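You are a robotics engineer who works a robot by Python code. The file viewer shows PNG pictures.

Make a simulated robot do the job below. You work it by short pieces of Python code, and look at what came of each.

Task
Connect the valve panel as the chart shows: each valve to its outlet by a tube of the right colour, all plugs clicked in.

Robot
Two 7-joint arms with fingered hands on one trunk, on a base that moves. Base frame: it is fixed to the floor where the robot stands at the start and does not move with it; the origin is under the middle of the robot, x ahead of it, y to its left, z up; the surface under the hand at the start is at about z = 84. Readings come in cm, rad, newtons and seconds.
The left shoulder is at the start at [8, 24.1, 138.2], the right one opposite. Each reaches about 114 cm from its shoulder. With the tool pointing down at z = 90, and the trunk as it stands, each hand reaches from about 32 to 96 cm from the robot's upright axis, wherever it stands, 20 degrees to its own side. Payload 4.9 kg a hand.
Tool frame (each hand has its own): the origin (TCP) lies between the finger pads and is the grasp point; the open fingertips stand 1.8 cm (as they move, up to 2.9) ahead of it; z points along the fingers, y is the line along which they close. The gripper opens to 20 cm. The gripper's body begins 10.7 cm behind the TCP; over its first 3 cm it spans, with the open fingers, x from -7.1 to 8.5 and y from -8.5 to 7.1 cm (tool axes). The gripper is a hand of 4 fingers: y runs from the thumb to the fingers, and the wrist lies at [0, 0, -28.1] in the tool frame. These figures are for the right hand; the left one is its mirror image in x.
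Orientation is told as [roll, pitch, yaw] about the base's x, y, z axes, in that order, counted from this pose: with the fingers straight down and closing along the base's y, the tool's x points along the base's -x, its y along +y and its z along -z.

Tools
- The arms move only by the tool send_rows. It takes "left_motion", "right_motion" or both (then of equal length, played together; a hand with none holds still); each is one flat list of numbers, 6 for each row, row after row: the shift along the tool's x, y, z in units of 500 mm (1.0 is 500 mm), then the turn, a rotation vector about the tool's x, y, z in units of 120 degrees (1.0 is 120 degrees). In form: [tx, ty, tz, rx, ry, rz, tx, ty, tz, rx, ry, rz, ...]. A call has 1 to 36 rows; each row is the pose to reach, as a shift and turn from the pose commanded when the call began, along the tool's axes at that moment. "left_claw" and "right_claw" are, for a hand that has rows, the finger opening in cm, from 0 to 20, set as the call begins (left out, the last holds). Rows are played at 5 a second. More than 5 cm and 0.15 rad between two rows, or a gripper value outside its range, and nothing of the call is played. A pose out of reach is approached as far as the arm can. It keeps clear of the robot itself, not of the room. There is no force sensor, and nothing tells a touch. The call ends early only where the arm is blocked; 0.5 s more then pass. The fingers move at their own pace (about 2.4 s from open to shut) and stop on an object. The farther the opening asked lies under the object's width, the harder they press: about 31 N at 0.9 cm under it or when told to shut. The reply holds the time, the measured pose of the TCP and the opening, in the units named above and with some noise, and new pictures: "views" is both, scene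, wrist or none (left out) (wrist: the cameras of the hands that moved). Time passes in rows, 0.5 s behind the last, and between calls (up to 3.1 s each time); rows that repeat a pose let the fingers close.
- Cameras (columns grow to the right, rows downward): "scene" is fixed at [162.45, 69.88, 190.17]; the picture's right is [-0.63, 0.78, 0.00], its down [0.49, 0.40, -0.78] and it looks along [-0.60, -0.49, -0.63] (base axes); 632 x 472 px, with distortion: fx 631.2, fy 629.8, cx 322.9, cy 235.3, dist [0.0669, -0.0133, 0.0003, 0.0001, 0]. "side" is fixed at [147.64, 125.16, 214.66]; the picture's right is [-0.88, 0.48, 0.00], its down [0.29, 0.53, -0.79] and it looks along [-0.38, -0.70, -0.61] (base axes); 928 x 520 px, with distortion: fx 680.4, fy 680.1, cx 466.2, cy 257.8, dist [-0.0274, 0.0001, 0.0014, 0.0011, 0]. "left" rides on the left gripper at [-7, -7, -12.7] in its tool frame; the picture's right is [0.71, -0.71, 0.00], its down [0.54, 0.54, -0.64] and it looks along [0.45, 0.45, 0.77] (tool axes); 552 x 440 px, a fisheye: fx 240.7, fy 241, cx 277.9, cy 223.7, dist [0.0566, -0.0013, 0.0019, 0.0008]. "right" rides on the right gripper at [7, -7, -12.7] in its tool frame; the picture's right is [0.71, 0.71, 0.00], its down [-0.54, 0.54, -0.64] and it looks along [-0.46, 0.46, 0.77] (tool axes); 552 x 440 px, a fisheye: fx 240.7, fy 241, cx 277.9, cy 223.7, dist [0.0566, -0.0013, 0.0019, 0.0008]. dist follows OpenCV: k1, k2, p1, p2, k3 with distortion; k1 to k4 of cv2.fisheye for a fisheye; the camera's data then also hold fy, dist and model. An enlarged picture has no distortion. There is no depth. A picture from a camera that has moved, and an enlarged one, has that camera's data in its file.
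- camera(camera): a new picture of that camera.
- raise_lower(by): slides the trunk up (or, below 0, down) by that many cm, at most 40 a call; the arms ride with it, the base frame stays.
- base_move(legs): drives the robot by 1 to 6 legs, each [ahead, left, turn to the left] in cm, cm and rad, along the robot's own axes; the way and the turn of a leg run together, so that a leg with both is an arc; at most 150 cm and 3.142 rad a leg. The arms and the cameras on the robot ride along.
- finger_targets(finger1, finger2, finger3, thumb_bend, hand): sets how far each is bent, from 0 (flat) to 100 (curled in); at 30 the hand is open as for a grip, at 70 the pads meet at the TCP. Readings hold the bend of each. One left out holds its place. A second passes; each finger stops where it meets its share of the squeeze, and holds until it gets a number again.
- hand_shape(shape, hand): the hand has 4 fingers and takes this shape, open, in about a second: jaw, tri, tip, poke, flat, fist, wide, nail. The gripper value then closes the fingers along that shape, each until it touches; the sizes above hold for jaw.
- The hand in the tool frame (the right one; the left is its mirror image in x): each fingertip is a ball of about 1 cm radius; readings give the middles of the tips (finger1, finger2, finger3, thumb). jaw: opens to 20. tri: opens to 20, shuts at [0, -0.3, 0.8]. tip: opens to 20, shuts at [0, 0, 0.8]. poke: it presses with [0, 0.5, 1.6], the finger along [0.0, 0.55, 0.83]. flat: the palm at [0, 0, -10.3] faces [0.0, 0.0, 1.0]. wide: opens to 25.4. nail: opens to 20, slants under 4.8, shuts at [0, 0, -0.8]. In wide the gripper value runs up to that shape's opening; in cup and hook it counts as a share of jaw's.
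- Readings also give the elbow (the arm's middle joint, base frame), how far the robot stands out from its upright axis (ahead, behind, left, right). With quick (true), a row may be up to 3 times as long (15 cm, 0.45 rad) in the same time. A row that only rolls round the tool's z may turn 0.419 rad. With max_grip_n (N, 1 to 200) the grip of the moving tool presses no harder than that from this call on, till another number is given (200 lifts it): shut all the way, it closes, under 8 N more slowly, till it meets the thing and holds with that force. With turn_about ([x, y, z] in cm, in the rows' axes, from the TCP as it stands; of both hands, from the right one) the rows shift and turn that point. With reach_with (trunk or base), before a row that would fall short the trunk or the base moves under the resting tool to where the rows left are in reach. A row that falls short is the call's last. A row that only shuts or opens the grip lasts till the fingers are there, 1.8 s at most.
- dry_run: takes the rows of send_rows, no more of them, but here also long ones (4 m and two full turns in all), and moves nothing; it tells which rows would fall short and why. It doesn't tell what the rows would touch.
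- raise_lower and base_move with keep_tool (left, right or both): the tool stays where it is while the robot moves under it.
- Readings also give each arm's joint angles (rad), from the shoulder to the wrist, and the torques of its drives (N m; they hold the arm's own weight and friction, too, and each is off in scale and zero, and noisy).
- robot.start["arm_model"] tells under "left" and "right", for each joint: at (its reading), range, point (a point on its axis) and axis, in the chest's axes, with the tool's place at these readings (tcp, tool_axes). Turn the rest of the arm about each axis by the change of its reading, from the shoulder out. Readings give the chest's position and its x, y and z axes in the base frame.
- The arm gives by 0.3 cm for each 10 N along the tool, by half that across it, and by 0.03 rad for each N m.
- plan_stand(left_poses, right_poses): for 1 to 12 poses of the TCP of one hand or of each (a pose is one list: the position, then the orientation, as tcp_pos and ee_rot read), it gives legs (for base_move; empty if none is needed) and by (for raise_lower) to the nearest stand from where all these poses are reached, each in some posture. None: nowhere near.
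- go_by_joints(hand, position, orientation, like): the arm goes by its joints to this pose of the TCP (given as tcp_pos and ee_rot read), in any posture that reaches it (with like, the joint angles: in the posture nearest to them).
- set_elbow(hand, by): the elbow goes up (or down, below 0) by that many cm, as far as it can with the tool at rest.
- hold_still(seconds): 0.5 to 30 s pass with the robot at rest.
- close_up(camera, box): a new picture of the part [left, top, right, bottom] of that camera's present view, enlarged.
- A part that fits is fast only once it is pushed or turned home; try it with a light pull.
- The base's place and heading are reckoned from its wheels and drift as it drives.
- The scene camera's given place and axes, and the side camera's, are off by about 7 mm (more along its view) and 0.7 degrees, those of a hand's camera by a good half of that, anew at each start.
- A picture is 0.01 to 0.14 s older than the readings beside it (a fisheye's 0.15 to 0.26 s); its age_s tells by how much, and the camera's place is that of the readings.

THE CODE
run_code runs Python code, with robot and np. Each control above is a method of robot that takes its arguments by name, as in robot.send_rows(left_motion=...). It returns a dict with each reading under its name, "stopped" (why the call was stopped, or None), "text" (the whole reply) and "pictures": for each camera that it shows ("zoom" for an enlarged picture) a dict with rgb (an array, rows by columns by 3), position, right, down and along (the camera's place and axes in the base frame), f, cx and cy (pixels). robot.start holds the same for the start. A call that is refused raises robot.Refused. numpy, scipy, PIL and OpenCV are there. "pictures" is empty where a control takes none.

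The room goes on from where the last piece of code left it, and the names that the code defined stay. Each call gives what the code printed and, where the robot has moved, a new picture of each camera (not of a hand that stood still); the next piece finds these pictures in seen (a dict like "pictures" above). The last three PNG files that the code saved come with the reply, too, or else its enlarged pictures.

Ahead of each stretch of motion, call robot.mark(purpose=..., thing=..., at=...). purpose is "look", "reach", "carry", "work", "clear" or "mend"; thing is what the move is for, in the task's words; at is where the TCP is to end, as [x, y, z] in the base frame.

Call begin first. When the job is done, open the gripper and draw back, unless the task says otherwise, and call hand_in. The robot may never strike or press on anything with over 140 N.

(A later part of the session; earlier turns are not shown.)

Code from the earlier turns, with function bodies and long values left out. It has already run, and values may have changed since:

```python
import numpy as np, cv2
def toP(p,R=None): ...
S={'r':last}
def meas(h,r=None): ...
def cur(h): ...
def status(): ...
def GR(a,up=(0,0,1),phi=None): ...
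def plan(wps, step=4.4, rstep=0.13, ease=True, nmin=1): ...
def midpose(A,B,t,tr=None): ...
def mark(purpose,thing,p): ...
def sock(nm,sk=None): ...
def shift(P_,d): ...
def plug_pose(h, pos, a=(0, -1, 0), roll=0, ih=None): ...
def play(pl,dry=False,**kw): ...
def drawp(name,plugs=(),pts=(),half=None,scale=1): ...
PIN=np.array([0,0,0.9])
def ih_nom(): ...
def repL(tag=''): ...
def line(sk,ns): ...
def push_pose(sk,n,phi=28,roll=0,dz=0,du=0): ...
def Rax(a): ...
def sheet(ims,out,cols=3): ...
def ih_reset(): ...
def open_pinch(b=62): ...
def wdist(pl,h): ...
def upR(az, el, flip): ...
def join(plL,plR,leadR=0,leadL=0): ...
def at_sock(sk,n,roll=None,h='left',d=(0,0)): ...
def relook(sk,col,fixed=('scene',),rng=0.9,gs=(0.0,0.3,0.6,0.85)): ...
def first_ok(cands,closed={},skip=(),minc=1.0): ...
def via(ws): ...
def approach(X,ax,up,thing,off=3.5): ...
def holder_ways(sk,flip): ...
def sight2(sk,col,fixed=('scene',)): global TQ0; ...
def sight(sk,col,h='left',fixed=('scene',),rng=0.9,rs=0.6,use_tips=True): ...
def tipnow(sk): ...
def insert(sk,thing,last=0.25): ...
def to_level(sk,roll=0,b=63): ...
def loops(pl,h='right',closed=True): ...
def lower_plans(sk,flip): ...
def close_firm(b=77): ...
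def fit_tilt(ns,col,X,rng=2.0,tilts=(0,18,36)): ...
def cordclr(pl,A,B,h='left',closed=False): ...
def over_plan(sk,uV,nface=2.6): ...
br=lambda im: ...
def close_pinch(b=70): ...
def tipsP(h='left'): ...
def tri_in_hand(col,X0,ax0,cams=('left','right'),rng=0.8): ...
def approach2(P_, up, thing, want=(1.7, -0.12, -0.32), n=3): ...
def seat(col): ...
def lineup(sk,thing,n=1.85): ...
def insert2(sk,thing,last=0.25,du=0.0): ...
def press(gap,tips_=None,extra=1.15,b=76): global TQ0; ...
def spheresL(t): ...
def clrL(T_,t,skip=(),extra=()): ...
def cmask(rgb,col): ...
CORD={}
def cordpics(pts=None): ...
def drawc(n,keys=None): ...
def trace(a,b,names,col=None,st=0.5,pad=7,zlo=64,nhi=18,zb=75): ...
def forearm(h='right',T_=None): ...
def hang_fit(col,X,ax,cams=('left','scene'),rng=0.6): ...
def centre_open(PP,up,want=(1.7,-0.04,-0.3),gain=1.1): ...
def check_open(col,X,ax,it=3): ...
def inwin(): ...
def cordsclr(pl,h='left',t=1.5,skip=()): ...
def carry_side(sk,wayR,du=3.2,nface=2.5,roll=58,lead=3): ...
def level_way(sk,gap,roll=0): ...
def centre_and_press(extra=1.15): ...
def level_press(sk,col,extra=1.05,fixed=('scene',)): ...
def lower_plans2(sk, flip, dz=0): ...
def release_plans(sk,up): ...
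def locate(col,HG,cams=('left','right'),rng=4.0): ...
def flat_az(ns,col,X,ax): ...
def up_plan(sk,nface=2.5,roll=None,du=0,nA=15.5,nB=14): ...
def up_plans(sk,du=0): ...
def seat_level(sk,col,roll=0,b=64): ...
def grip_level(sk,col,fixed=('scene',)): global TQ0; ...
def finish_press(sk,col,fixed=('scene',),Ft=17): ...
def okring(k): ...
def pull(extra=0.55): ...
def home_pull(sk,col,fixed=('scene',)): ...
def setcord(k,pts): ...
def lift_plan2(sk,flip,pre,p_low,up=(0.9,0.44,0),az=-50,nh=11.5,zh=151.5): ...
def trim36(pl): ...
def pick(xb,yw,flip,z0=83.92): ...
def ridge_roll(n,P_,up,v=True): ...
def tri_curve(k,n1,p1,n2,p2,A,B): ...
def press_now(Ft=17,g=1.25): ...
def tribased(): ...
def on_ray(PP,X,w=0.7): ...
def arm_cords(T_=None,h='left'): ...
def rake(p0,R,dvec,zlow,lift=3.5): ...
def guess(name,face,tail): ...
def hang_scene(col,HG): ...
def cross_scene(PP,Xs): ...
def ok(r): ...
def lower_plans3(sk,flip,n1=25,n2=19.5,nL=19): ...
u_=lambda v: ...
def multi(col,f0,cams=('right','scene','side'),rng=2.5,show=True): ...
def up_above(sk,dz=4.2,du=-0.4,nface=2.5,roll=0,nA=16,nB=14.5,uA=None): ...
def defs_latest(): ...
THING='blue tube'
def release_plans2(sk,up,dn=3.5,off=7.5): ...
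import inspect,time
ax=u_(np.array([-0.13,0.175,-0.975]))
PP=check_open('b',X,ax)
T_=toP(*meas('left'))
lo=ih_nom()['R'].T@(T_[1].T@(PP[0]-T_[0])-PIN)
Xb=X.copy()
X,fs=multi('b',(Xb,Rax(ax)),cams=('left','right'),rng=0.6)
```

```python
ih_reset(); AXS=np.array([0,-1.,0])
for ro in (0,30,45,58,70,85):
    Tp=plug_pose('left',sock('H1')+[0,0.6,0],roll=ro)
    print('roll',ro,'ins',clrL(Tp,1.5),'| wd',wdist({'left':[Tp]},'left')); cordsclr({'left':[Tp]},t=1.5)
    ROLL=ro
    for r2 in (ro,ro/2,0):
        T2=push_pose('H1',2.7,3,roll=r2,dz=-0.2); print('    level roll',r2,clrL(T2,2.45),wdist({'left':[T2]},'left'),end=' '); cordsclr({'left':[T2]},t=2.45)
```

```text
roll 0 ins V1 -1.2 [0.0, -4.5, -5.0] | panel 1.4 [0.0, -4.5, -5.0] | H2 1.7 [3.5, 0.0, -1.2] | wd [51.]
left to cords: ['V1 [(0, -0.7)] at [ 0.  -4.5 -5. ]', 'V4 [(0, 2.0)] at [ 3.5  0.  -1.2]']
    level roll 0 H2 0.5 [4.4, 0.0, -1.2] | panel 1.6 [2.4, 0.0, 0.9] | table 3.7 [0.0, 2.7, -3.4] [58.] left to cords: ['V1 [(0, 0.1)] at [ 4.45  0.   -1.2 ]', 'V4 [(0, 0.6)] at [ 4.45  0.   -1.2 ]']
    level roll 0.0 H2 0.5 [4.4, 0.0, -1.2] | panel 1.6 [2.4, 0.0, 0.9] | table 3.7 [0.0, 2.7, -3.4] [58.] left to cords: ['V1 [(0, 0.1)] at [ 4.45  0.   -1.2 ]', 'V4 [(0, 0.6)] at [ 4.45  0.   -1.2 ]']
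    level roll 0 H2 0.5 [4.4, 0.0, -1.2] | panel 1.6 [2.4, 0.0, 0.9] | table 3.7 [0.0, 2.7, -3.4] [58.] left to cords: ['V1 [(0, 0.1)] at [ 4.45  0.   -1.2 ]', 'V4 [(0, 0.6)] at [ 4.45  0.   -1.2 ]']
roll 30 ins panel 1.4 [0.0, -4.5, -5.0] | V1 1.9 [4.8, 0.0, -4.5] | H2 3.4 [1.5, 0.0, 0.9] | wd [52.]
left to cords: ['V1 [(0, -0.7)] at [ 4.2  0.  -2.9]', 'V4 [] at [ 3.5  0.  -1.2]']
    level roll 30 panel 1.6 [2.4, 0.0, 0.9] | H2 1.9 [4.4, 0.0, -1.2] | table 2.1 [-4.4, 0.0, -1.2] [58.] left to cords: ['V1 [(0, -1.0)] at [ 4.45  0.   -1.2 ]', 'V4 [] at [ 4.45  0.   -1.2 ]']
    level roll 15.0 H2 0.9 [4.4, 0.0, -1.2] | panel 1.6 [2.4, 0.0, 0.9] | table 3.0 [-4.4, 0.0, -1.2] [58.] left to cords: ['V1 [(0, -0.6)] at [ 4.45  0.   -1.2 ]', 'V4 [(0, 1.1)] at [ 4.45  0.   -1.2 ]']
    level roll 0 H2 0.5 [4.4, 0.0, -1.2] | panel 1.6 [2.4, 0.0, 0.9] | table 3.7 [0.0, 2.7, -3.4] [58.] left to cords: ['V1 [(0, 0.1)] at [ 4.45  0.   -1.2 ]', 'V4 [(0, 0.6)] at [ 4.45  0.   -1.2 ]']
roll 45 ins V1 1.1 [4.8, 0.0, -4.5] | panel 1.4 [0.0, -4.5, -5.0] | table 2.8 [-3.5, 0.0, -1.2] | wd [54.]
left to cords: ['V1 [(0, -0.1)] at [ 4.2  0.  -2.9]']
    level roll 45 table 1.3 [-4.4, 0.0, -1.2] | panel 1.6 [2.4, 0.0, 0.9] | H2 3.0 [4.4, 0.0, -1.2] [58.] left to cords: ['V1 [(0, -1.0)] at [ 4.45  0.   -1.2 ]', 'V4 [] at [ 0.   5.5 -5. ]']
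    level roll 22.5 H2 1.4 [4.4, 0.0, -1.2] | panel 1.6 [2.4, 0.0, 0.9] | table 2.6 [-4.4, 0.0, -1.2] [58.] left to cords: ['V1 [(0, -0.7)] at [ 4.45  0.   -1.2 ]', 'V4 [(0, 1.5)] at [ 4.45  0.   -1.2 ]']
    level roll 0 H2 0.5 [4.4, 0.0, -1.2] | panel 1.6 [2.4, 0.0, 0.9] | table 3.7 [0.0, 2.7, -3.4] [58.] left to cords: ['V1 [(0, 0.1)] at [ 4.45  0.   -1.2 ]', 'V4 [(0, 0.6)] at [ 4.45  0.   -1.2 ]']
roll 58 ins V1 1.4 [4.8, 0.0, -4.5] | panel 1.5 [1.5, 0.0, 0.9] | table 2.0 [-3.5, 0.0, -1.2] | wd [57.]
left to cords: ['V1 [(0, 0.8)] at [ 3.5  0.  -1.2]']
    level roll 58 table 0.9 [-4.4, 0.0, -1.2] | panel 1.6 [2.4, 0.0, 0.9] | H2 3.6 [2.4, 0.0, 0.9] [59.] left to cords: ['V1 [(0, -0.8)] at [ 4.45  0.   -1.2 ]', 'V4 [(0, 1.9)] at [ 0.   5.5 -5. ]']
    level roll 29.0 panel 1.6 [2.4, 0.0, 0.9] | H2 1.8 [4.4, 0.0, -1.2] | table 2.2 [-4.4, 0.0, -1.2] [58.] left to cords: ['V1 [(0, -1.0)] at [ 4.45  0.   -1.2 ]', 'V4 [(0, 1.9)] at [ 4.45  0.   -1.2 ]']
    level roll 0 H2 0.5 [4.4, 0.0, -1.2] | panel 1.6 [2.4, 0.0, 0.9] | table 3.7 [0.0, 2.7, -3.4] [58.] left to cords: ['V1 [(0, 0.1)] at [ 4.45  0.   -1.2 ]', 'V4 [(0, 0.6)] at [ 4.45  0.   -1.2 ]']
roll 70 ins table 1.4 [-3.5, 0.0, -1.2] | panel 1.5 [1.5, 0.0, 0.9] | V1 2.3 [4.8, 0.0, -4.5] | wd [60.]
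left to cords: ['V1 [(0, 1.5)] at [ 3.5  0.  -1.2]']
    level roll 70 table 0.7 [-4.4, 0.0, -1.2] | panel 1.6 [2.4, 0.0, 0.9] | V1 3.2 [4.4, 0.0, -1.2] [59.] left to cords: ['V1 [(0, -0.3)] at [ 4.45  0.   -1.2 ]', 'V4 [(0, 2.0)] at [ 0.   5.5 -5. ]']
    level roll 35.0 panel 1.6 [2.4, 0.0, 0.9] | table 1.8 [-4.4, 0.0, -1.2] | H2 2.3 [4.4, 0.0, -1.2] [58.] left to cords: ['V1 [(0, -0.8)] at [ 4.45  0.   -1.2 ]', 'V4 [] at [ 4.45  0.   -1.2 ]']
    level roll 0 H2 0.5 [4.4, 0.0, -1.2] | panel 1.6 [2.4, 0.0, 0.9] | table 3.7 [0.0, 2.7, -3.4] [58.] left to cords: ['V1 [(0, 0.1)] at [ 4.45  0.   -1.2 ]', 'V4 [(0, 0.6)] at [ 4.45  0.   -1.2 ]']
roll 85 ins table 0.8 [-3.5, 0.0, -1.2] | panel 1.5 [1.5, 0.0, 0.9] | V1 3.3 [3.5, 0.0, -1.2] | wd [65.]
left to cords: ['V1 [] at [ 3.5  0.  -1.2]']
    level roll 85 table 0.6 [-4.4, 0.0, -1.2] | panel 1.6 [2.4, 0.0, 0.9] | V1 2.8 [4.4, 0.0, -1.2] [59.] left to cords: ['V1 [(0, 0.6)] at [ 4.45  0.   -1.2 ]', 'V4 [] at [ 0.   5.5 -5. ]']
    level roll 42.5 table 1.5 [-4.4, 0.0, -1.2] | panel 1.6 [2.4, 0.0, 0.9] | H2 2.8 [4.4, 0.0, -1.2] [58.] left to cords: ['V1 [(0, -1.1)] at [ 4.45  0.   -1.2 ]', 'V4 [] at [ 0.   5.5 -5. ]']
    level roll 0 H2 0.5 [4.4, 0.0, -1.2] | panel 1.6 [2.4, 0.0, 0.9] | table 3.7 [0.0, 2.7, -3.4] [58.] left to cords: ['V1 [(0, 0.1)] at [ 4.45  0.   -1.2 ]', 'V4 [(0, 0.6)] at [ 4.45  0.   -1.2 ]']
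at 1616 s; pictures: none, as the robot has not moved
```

```python
ROLL=62
def up_side(sk,du=2.5,nface=2.5,nA=16,nB=14.5):
    Tg=cur('left'); Tp=plug_pose('left',sock(sk)+[0,nface,0],roll=ROLL); Mid=(np.zeros(3),GR([0,-0.6,-0.8],(1,0.15,0)))
    A=(np.array([Tp[0][0]+1,nA,68.]),midpose(Tg,Mid,0.8)[1]); B=(np.array([Tp[0][0]+du+1,nB,Tp[0][2]-2]),midpose(Mid,Tp,0.85)[1])
    return plan({'left':[A,B,shift(Tp,[du*0.6,2.6,0.1]),Tp]},rstep=0.14)['left']
plL=up_side('H1')
TR=cur('right'); u=sock('H1')[0]
plR=plan({'right':[(np.array([-9,22,82.]),midpose(TR,(0,upR(-22,28,True)),0.5)[1]),(np.array([u-36,21,100.]),upR(-22,28,True))]},rstep=0.14)['right']
pl=join(plL,plR,leadR=2)
pl=first_ok([pl],{'left':True},minc=0.3)
if pl:
    cordsclr(pl,'left',1.5); cordsclr(pl,'right'); print(wdist(pl,'left'),wdist(pl,'right'))
    for i in range(0,len(pl['left']),2): print(i,pl['left'][i][0].round(1),pl['left'][i][1][:,2].round(2),pl['right'][i][0].round(1),clrL(pl['left'][i],1.5))
```

```text
rows 22 every row is in reach
left table 2.8 (row 21, at [-3.5  0.  -1.2]); V1 3.1 (row 21, at [ 3.5  0.  -1.2]); panel 3.4 (row 21, at [1.5 0.  0.9])
right table 11.6 (row 0, at [14.6  0.  -1. ]); V8 12.3 (row 8, at [ 0.   6.3 -4.6]); V7 12.4 (row 8, at [ 0.   6.3 -4.6])
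hands 24.7 (row 0)
candidate 0
left to cords: ['V1 [(21, 1.3)] at [ 3.5  0.  -1.2]']
right to cords: ['V8 [] at [ 0.   6.3 -4.6]']
[78. 78. 77. 75. 74. 73. 71. 70. 68. 67. 65. 63. 61. 59. 58. 56. 55. 53. 53. 54. 56. 57.] [69. 65. 62. 59. 56. 53. 51. 49. 47. 46. 46. 46. 46. 46. 46. 46. 46. 46. 46. 46. 46. 46.]
0 [20.3  7.4 51.2] [-0.39 -0.6  -0.7 ] [-7.1 18.3 66.9] legL 6.9 [3.5, 0.0, -1.2] | blue 11.8 [4.0, 0.0, -13.0] | table 16.0 [0.0, 4.0, -13.0]
2 [20.9  8.2 52.1] [-0.41 -0.6  -0.68] [-8.2 21.  74.5] legL 7.1 [3.5, 0.0, -1.2] | blue 11.6 [4.0, 0.0, -13.0] | table 15.9 [0.0, 4.0, -13.0]
4 [22.9 11.1 55.9] [-0.5  -0.62 -0.61] [-9.1 22.  82.6] legL 8.5 [3.5, 0.0, -1.2] | blue 11.2 [6.0, 0.0, -10.0] | table 16.0 [0.0, 4.0, -13.0]
6 [24.8 13.6 59.9] [-0.59 -0.61 -0.54] [-9.8 21.9 90.7] legL 10.3 [3.5, 0.0, -1.2] | blue 10.9 [4.8, 0.0, -4.5] | table 16.3 [0.0, 5.5, -5.0]
8 [26.5 15.5 64.5] [-0.66 -0.57 -0.49] [-10.4  21.2  98.8] blue 11.1 [4.8, 0.0, -4.5] | legL 11.8 [3.5, 0.0, -1.2] | table 14.3 [6.0, 0.0, -10.0]
10 [27.7 16.  69.9] [-0.72 -0.51 -0.47] [-10.4  21.  100. ] table 11.2 [4.8, 0.0, -4.5] | blue 11.3 [4.8, 0.0, -4.5] | legL 12.2 [3.5, 0.0, -1.2]
12 [28.6 15.9 74.9] [-0.72 -0.5  -0.48] [-10.4  21.  100. ] table 9.8 [3.5, 0.0, -1.2] | legL 12.4 [3.5, 0.0, -1.2] | blue 12.9 [3.5, 0.0, -1.2]
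14 [29.2 15.6 79.5] [-0.71 -0.53 -0.47] [-10.4  21.  100. ] table 10.0 [3.5, 0.0, -1.2] | legL 12.8 [3.5, 0.0, -1.2] | panel 13.0 [3.5, 0.0, -1.2]
16 [29.7 15.2 83.8] [-0.69 -0.57 -0.44] [-10.4  21.  100. ] table 10.1 [1.5, 0.0, 0.9] | H2 13.1 [1.5, 0.0, 0.9] | legL 13.1 [1.5, 0.0, 0.9]
18 [29.8 14.1 87.9] [-0.69 -0.61 -0.38] [-10.4  21.  100. ] table 9.9 [-1.5, 0.0, 0.9] | V1 10.9 [3.5, 0.0, -1.2] | H2 11.8 [1.5, 0.0, 0.9]
20 [27.1  6.2 89.6] [-0.69 -0.63 -0.36] [-10.4  21.  100. ] table 3.7 [-3.5, 0.0, -1.2] | V1 3.8 [3.5, 0.0, -1.2] | panel 4.5 [1.5, 0.0, 0.9]
at 1616 s; pictures: scene, side
```

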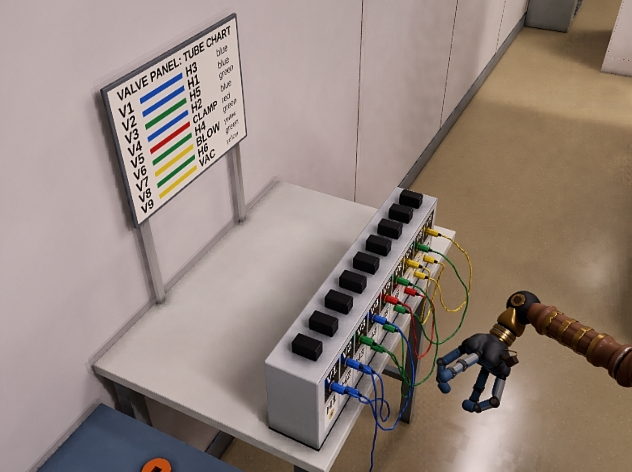

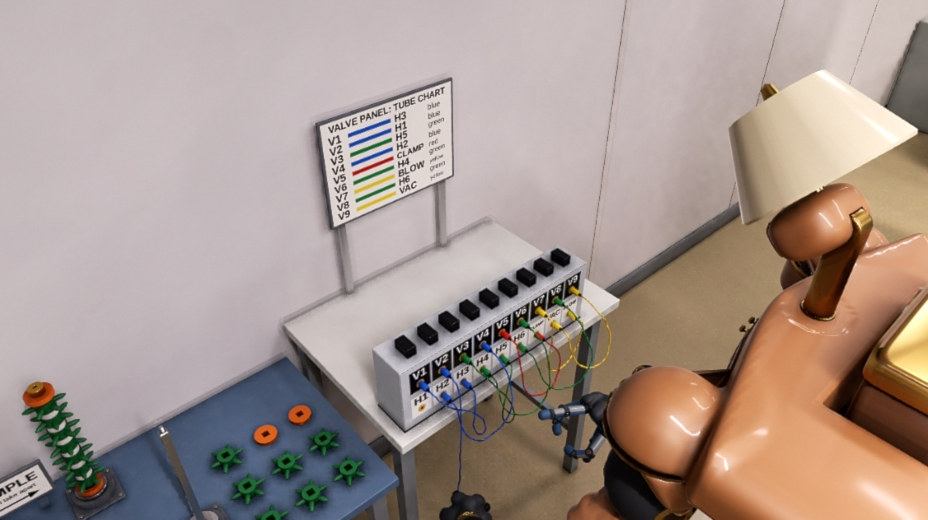

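```python
mark('carry',THING,pl['left'][-1][0])
play(pl); status()
```

```text
t 1620.8 base [11.68 71.54] -89.8 chest z 137.79
left tcp [26.34  5.24 89.59] err [-0.02  0.17  0.12] [ 0.07  0.28 -0.05] elbow [ 72.99  49.17 117.12] q [ 1.28  1.15 -2.2   1.92 -0.69 -0.07 -0.26] bend [67.0, 100.0, 66.0, 93.0]
right tcp [-10.41  21.15 100.08] err [0.01 0.15 0.08] [-0.02 -0.05 -0.01] elbow [-13.15  60.52  93.21] q [ 1.18 -0.04 -0.6   2.21  1.24 -2.    0.48] bend [0.0, 67.0, 0.0, 57.0]
at 1621 s; pictures: scene, right, left, side
```

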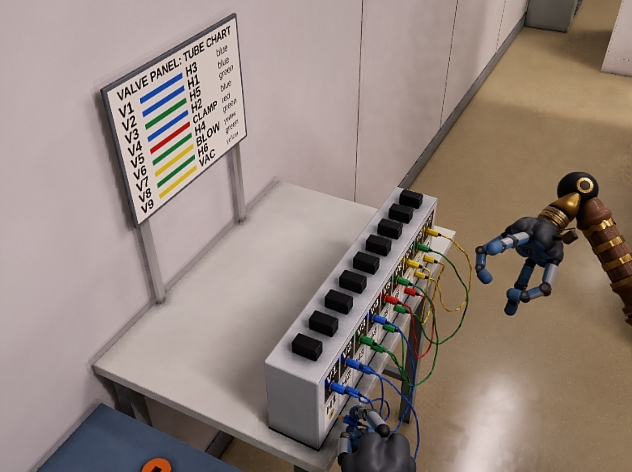

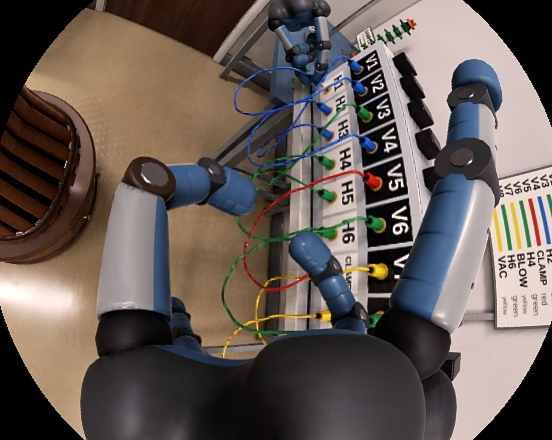

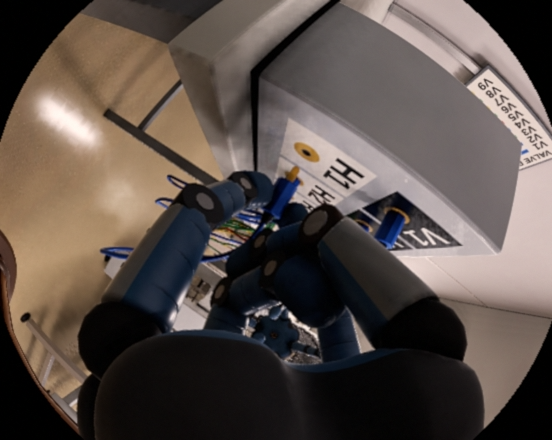

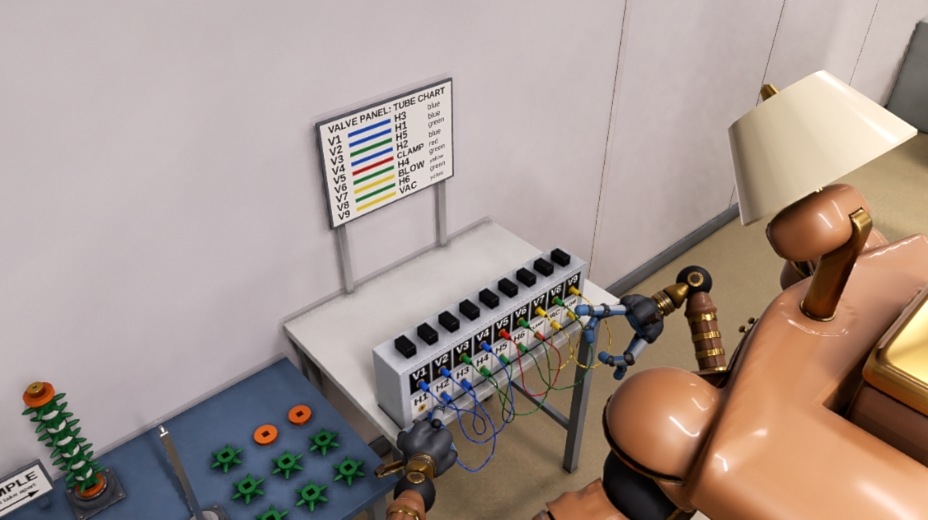

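```python
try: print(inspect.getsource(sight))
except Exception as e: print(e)
sight2('H1','b',('scene','side'))
```

```text
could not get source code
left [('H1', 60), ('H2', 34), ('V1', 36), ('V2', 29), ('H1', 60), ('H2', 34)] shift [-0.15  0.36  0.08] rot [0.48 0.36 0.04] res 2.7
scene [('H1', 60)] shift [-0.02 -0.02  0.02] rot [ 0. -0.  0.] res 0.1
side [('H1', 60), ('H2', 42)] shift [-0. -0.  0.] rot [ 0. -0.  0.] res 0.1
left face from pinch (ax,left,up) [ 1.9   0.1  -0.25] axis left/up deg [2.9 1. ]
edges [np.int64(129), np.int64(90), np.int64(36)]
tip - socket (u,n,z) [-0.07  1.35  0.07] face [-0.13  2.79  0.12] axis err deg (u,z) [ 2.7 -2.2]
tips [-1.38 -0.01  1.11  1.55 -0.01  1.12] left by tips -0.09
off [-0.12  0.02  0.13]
at 1621 s; pictures: a.png
```

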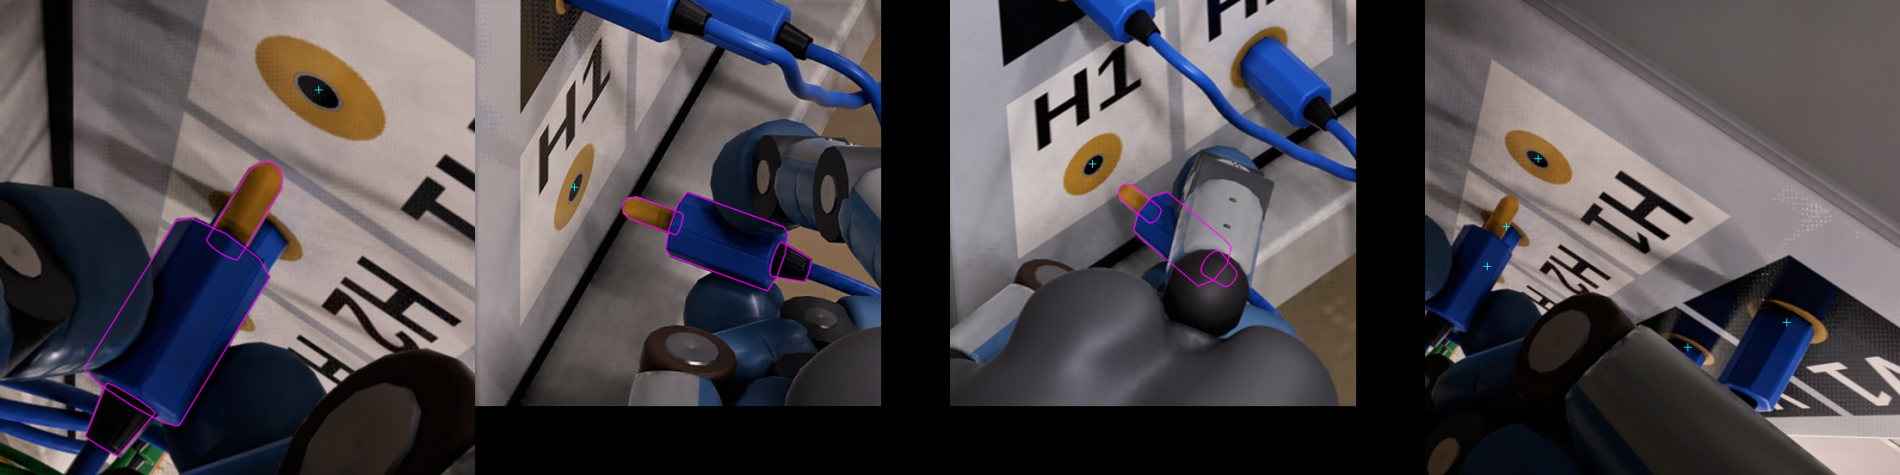

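```python
lineup('H1',THING,n=1.9)
```

```text
tip now [ 0.08  0.16 -0.23]
at 1622 s; pictures: scene, left, side
```

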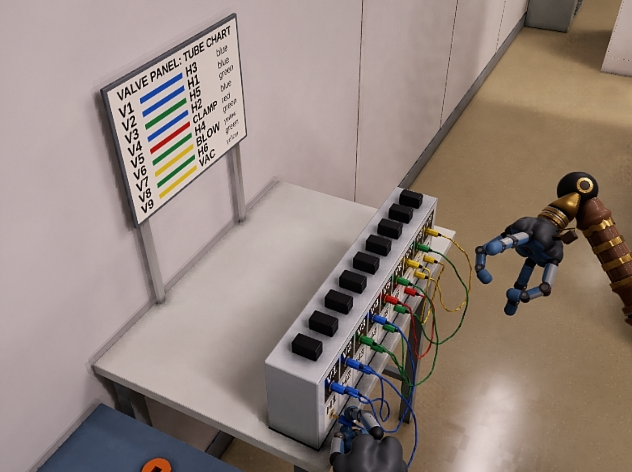

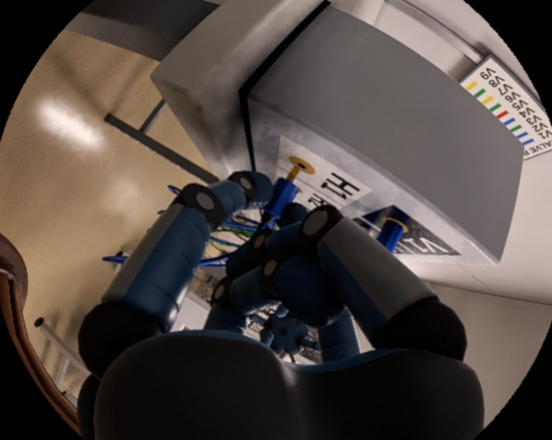

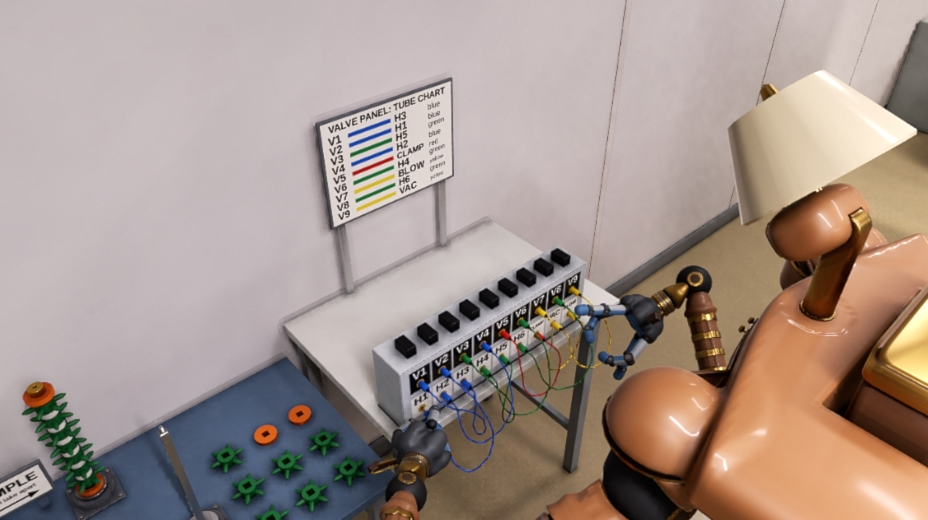

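```python
sight2('H1','b',('scene','side'))
```

```text
left [('H1', 54), ('V1', 35), ('H1', 56)] shift [0.06 0.09 0.  ] rot [ 0.01 -0.02  0.07] res 0.5
scene [('H1', 55)] shift [-0.01 -0.02  0.01] rot [ 0. -0.  0.] res 0.1
side [('H1', 55), ('H2', 42)] shift [-0.   -0.01  0.01] rot [ 0. -0.  0.] res 0.1
left face from pinch (ax,left,up) [ 1.95  0.06 -0.35] axis left/up deg [3.2 1.7]
edges [np.int64(135), np.int64(86), np.int64(39)]
tip - socket (u,n,z) [ 0.08  0.29 -0.21] face [ 0.08  1.74 -0.21] axis err deg (u,z) [0.3 0. ]
tips [-1.38 -0.01  1.11  1.55 -0.01  1.12] left by tips -0.09
off [-0.    0.19  0.15]
at 1622 s; pictures: a.png
```

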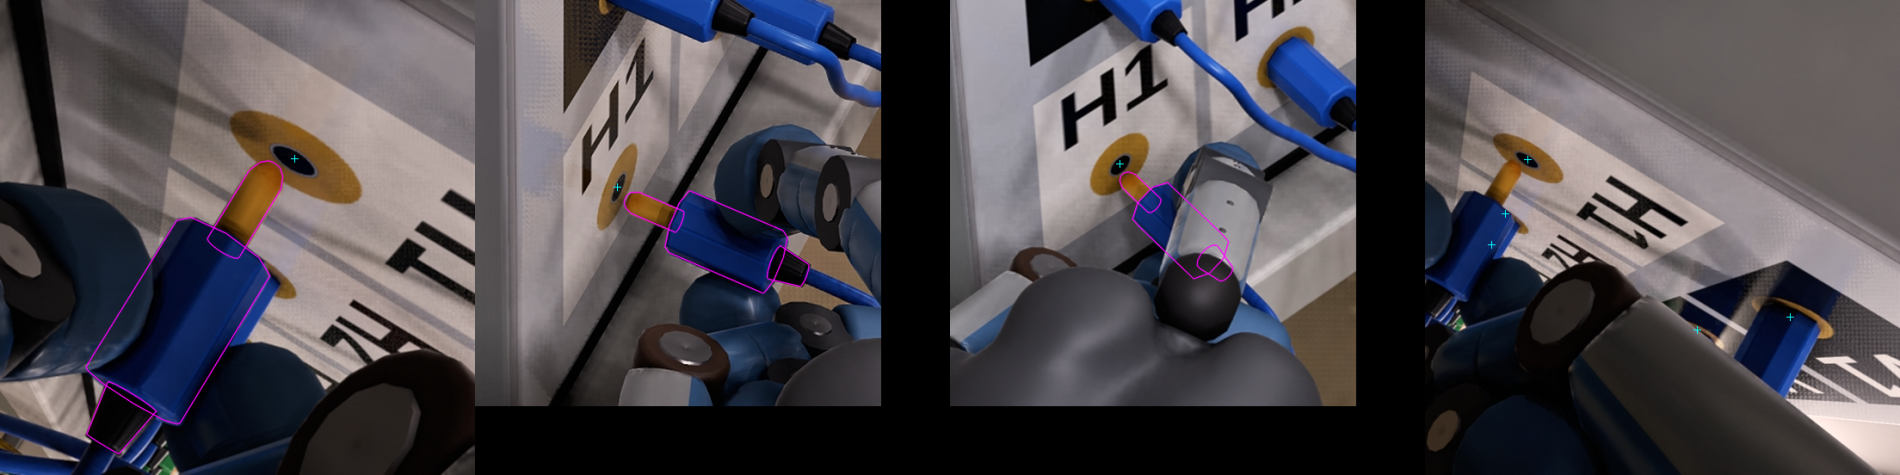

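```python
mark('work',THING,at_sock('H1',0.4)[0])
play({'left':line('H1',[1.7])}); t=tipnow('H1'); print('tip',t)
if abs(t[0])<0.12 and abs(t[2])<0.12: print(insert2('H1',THING))
```

```text
tip [-0.14  0.44  0.01]
at 1622 s; pictures: scene, side
```

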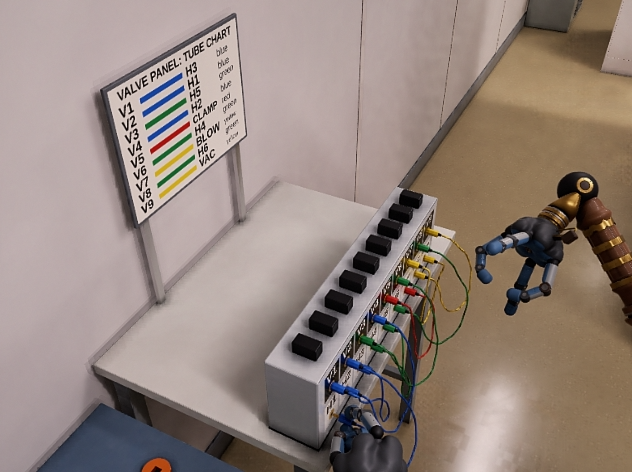

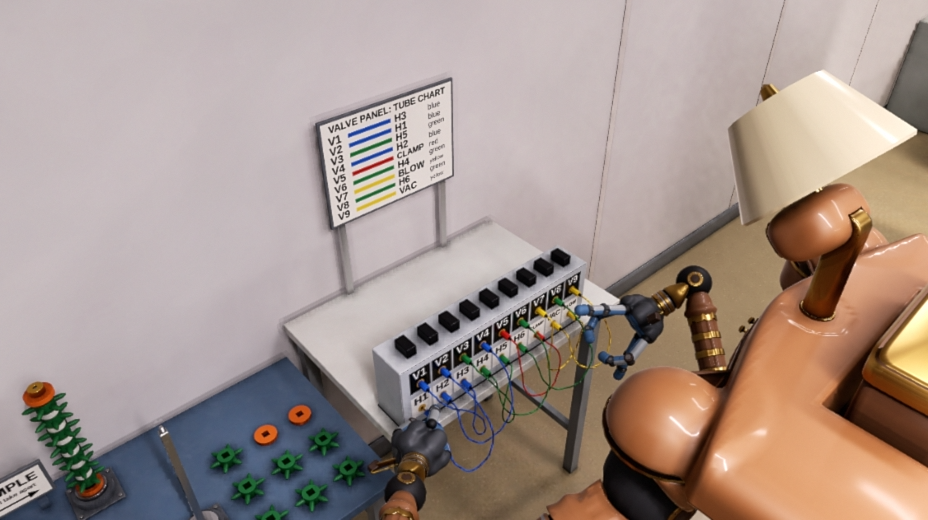

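```python
print(insert2('H1',THING,du=0.04))
```

```text
start err [ 0.17  0.04 -0.04] F on plug [-1. -3. -1.] tips [-1.43  0.1   1.05  1.52  0.04  1.1 ]
tip [ 0.33 -0.41  0.08] fingers moved [-0.05  0.11 -0.06 -0.03  0.05 -0.02]
in err [ 0.01  0.21 -0.15] F on plug [-1. -7. -1.] tips [-1.5   0.28  1.13  1.53  0.29  1.07]
tip [ 0.34 -1.04  0.08]
True
at 1624 s; pictures: scene, left, side
```

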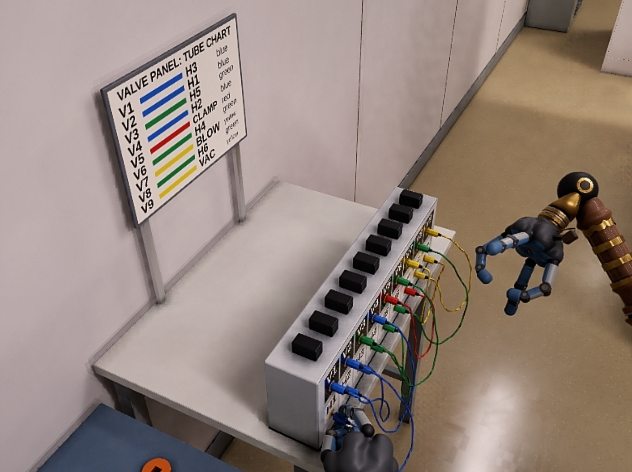

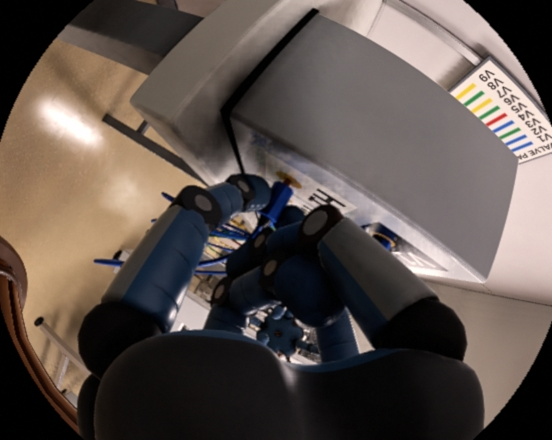

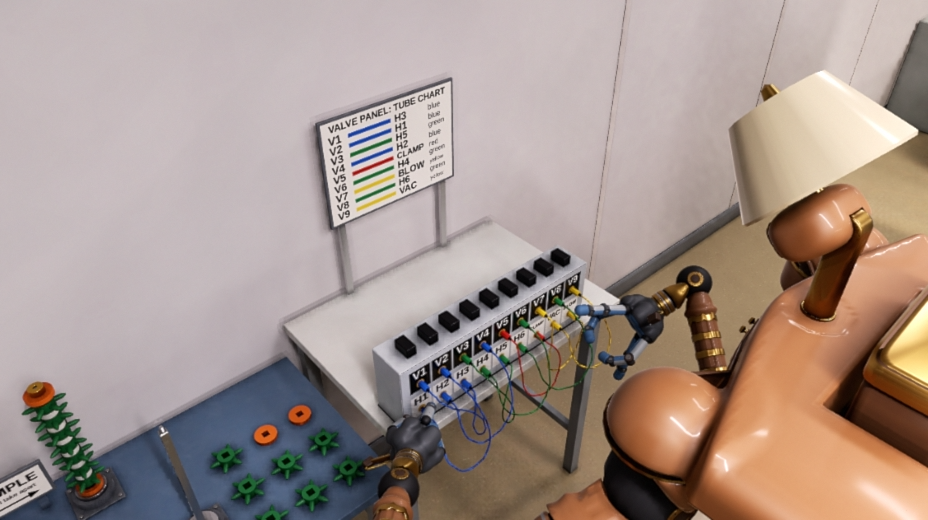

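```python
ims=relook('H1','b',gs=(0.6,0.85,1.1),fixed=('scene',)); sheet(ims,'b',2)
for ro,b in ((62,64),(70,64),(62,65)):
    t={63:2.75,64:2.45,65:2.2}[b]
    pl=plan({'left':level_way('H1',min(S['gap'],0.7),ro)},rstep=0.14); print('roll',ro,b,len(pl['left']))
    for T_ in pl['left'][::3]+pl['left'][-1:]: print('  ',clrL(T_,t))
    cordsclr(pl,t=t)
    Te=shift(pl['left'][-1],[0,-1.3,0]); print('  pressed',clrL(Te,1.4)); cordsclr({'left':[Te]},t=1.4)
```

```text
left [('H1', 47), ('H1', 45)] shift [-0.06  0.16  0.23] rot [-0.01  0.    0.  ] res 0.2
gap 0.66 axis(u,z) [-2.2  0.3] 159 grip point [ 0.17  2.46 -0.  ] tips [ 1.05  2.24 -1.27 -0.33  2.45  1.42]
roll 62 64 8
   table 0.8 [-4.4, 0.0, -1.2] | panel 0.9 [-2.4, 0.0, 0.9] | V1 1.1 [5.8, 0.0, -4.5]
   table 0.7 [-4.4, 0.0, -1.2] | panel 1.4 [2.4, 0.0, 0.9] | V1 2.5 [5.8, 0.0, -4.5]
   table 0.7 [-4.4, 0.0, -1.2] | panel 1.5 [2.4, 0.0, 0.9] | H2 3.7 [2.4, 0.0, 0.9]
   table 0.7 [-4.4, 0.0, -1.2] | panel 1.5 [2.4, 0.0, 0.9] | H2 3.7 [2.4, 0.0, 0.9]
left to cords: ['V1 [(1, 0.3), (2, 0.1), (3, -0.2), (4, -0.3), (5, -0.4), (6, -0.5), (7, -0.5)] at [ 4.45  0.   -1.2 ]', 'V4 [(7, 1.8)] at [ 0.   5.5 -5. ]']
  pressed panel 0.2 [1.4, 0.0, 0.9] | table 0.7 [-3.4, 0.0, -1.2] | H2 3.1 [0.0, 5.5, -5.0]
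left to cords: ['V1 [(0, -0.0)] at [ 4.1  0.  -2.9]', 'V4 [(0, 1.0)] at [ 0.   5.5 -5. ]']
roll 70 64 8
   table 0.8 [-4.4, 0.0, -1.2] | panel 0.9 [-2.4, 0.0, 0.9] | V1 1.1 [5.8, 0.0, -4.5]
   table 0.6 [-4.4, 0.0, -1.2] | panel 1.4 [2.4, 0.0, 0.9] | V1 2.4 [5.2, 0.0, -2.9]
   table 0.6 [-4.4, 0.0, -1.2] | panel 1.5 [2.4, 0.0, 0.9] | V1 3.3 [4.4, 0.0, -1.2]
   table 0.6 [-4.4, 0.0, -1.2] | panel 1.5 [2.4, 0.0, 0.9] | V1 3.3 [4.4, 0.0, -1.2]
left to cords: ['V1 [(0, 0.7), (1, 0.4), (2, 0.2), (3, 0.1), (4, -0.1), (5, -0.2), (6, -0.2), (7, -0.2)] at [ 4.45  0.   -1.2 ]', 'V4 [(7, 1.9)] at [ 0.   5.5 -5. ]']
  pressed panel 0.2 [1.4, 0.0, 0.9] | table 0.5 [-3.4, 0.0, -1.2] | H2 2.6 [0.0, 5.5, -5.0]
left to cords: ['V1 [(0, 0.3)] at [ 4.1  0.  -2.9]', 'V4 [(0, 0.9)] at [ 0.   5.5 -5. ]']
roll 62 65 8
   panel 0.9 [-2.2, 0.0, 0.9] | table 1.0 [-4.2, 0.0, -1.2] | V1 1.3 [5.5, 0.0, -4.5]
   table 0.9 [-4.2, 0.0, -1.2] | panel 1.4 [2.2, 0.0, 0.9] | V1 2.6 [5.5, 0.0, -4.5]
   table 0.8 [-4.2, 0.0, -1.2] | panel 1.5 [2.2, 0.0, 0.9] | H2 3.7 [2.2, 0.0, 0.9]
   table 0.8 [-4.2, 0.0, -1.2] | panel 1.5 [2.2, 0.0, 0.9] | H2 3.7 [2.2, 0.0, 0.9]
left to cords: ['V1 [(1, 0.5), (2, 0.2), (3, 0.0), (4, -0.1), (5, -0.1), (6, -0.3), (7, -0.3)] at [ 4.2  0.  -1.2]', 'V4 [(7, 1.8)] at [ 0.   5.5 -5. ]']
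  pressed panel 0.2 [1.4, 0.0, 0.9] | table 0.7 [-3.4, 0.0, -1.2] | H2 3.1 [0.0, 5.5, -5.0]
left to cords: ['V1 [(0, -0.0)] at [ 4.1  0.  -2.9]', 'V4 [(0, 1.0)] at [ 0.   5.5 -5. ]']
at 1624 s; pictures: b.png
```

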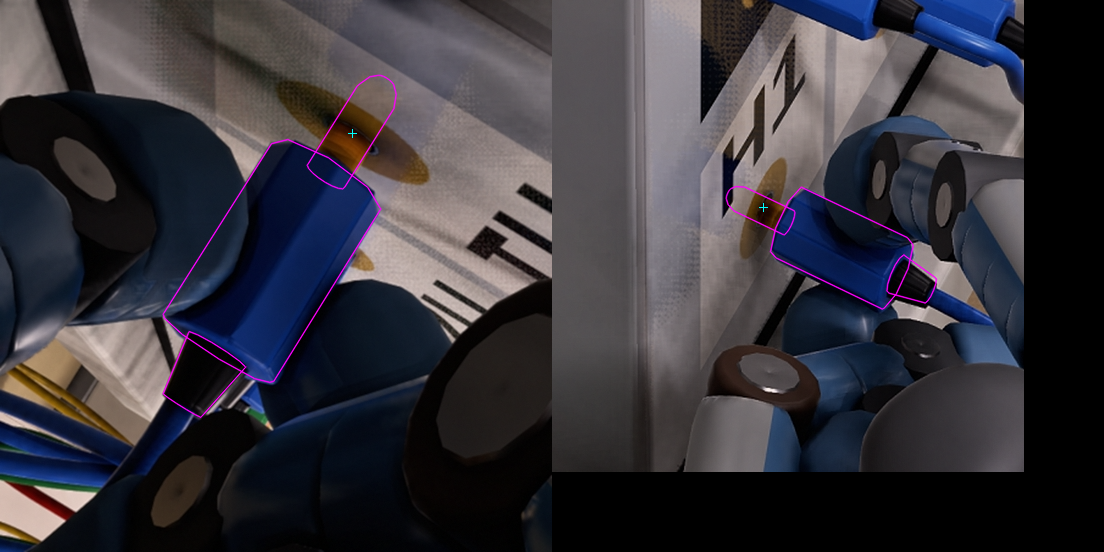

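```python
mark('work',THING,sock('H1')+[0,3.5,0])
pl=plan({'left':level_way('H1',0.66,64)},rstep=0.14)
w=wdist(pl,'left').min(); print(w); pl=first_ok([pl],{'left':True},minc=-0.8)
if pl and w>=34: open_pinch(64); play(pl); status()
```

```text
56.0
rows 8 every row is in reach
left panel 0.9 (row 0, at [-1.5  0.   0.9]); table 1.2 (row 7, at [-3.5  0.  -1.2]); V1 1.5 (row 0, at [ 4.8  0.  -4.5])
candidate 0
bend [64.0, 100.0, 64.0, 92.0] spacing 4.84
t 1628.3 base [11.68 71.53] -89.8 chest z 137.81
left tcp [25.61  3.33 88.6 ] err [-0.01 -0.19 -0.13] [ 0.1   0.03 -0.11] elbow [56.86 59.4  98.29] q [ 1.51  0.55 -2.34  1.84 -1.27 -0.81 -0.3 ] bend [64.0, 100.0, 64.0, 92.0]
right tcp [-10.37  21.02 100.01] err [0.06 0.02 0.01] [-0.02 -0.05 -0.01] elbow [-13.05  60.39  92.92] q [ 1.18 -0.04 -0.6   2.21  1.23 -2.    0.48] bend [0.0, 67.0, 0.0, 57.0]
at 1629 s; pictures: scene, left, side
```

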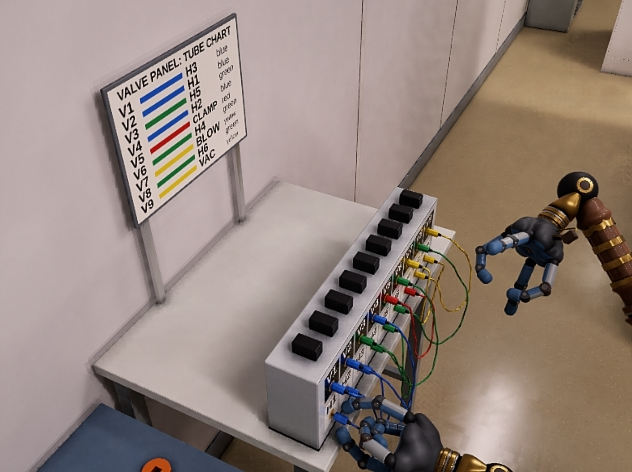

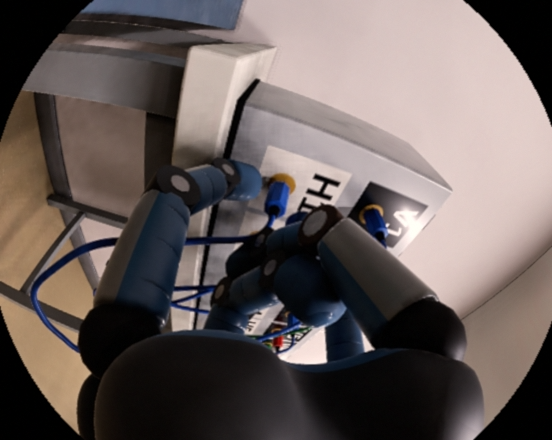

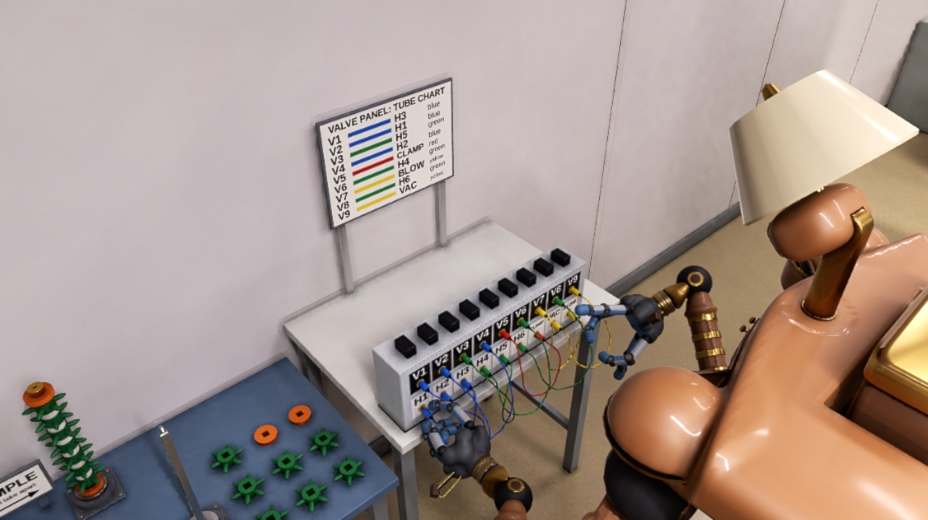

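```python
grip_level('H1','b',fixed=('scene','side'))
```

```text
gap 0.67 axis(u,z) [0.5 7.3] 259 grip point [ 0.01  2.45 -0.34] tips [ 1.18  2.72 -2.58 -1.09  2.9   1.77]
bend [69.0, 100.0, 69.0, 94.0] spacing 2.86
start err [ 0.04  0.41 -0.1 ] F on plug [ -1. -13.   2.] tips [-1.39  0.03  0.52  1.36  0.03  0.65]
e0 [ 0.02 -0.19 -0.1 ]
at 1643 s; pictures: scene, left, side, b.png
```

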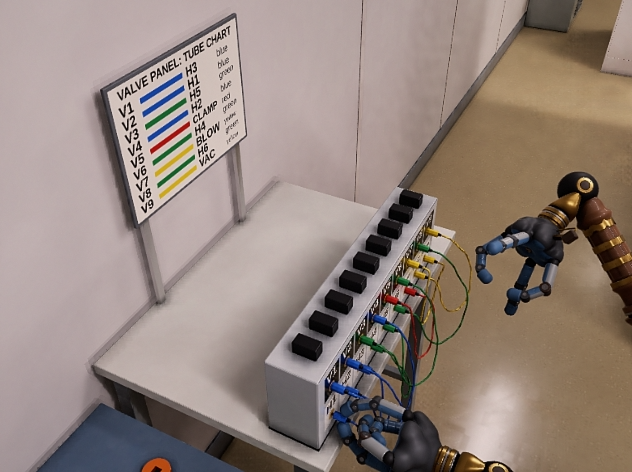

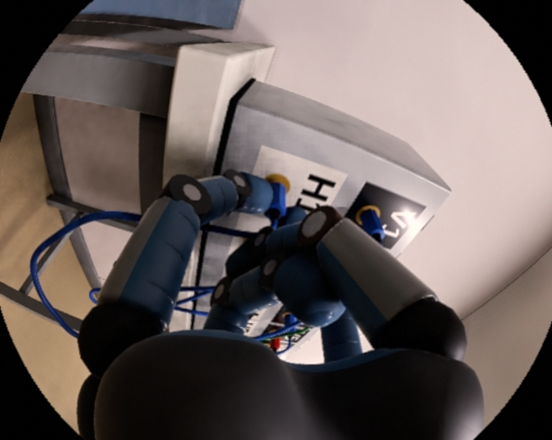

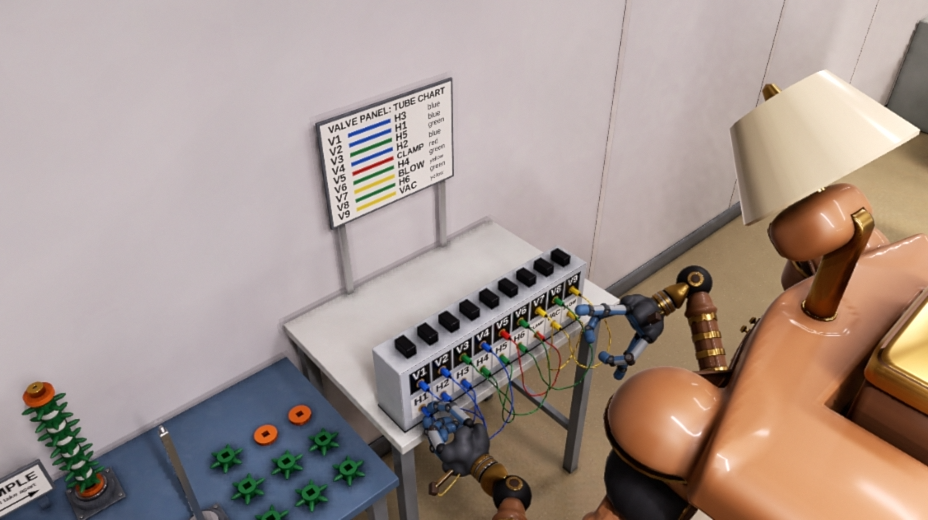

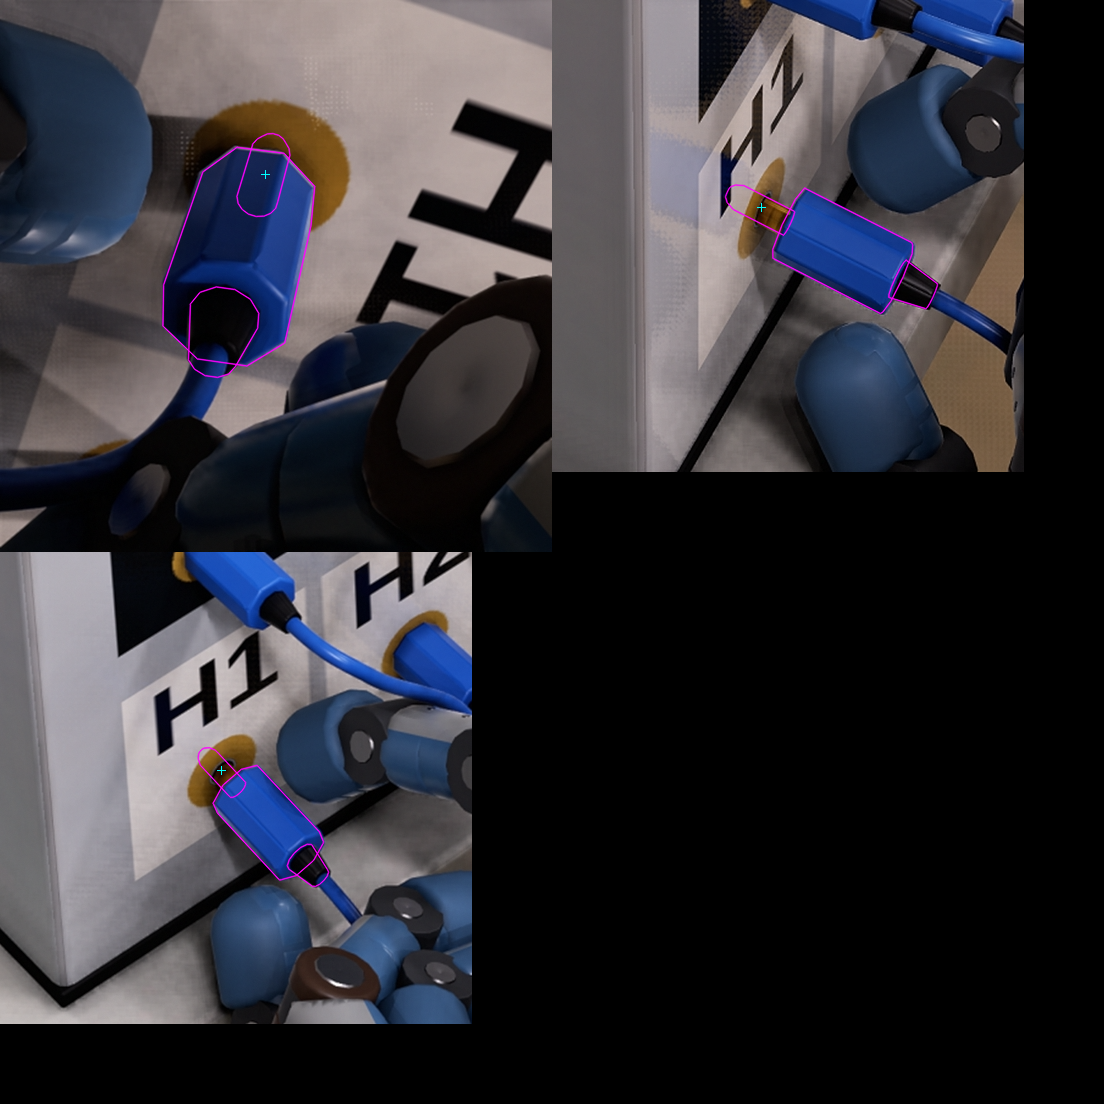

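```python
ims=relook('H1','b',gs=(0.35,0.6),fixed=('scene','side')); sheet(ims,'b',2); repL()
```

```text
gap 0.57 axis(u,z) [ 2.5 -0.1] 167 grip point [-0.08  2.37  0.02] tips [ 0.63  2.83 -1.16 -0.59  2.7   1.31]
 err [ 0.04  0.41 -0.1 ] F on plug [ -1. -13.   2.] tips [-1.39  0.03  0.52  1.36  0.03  0.65]
at 1643 s; pictures: b.png
```

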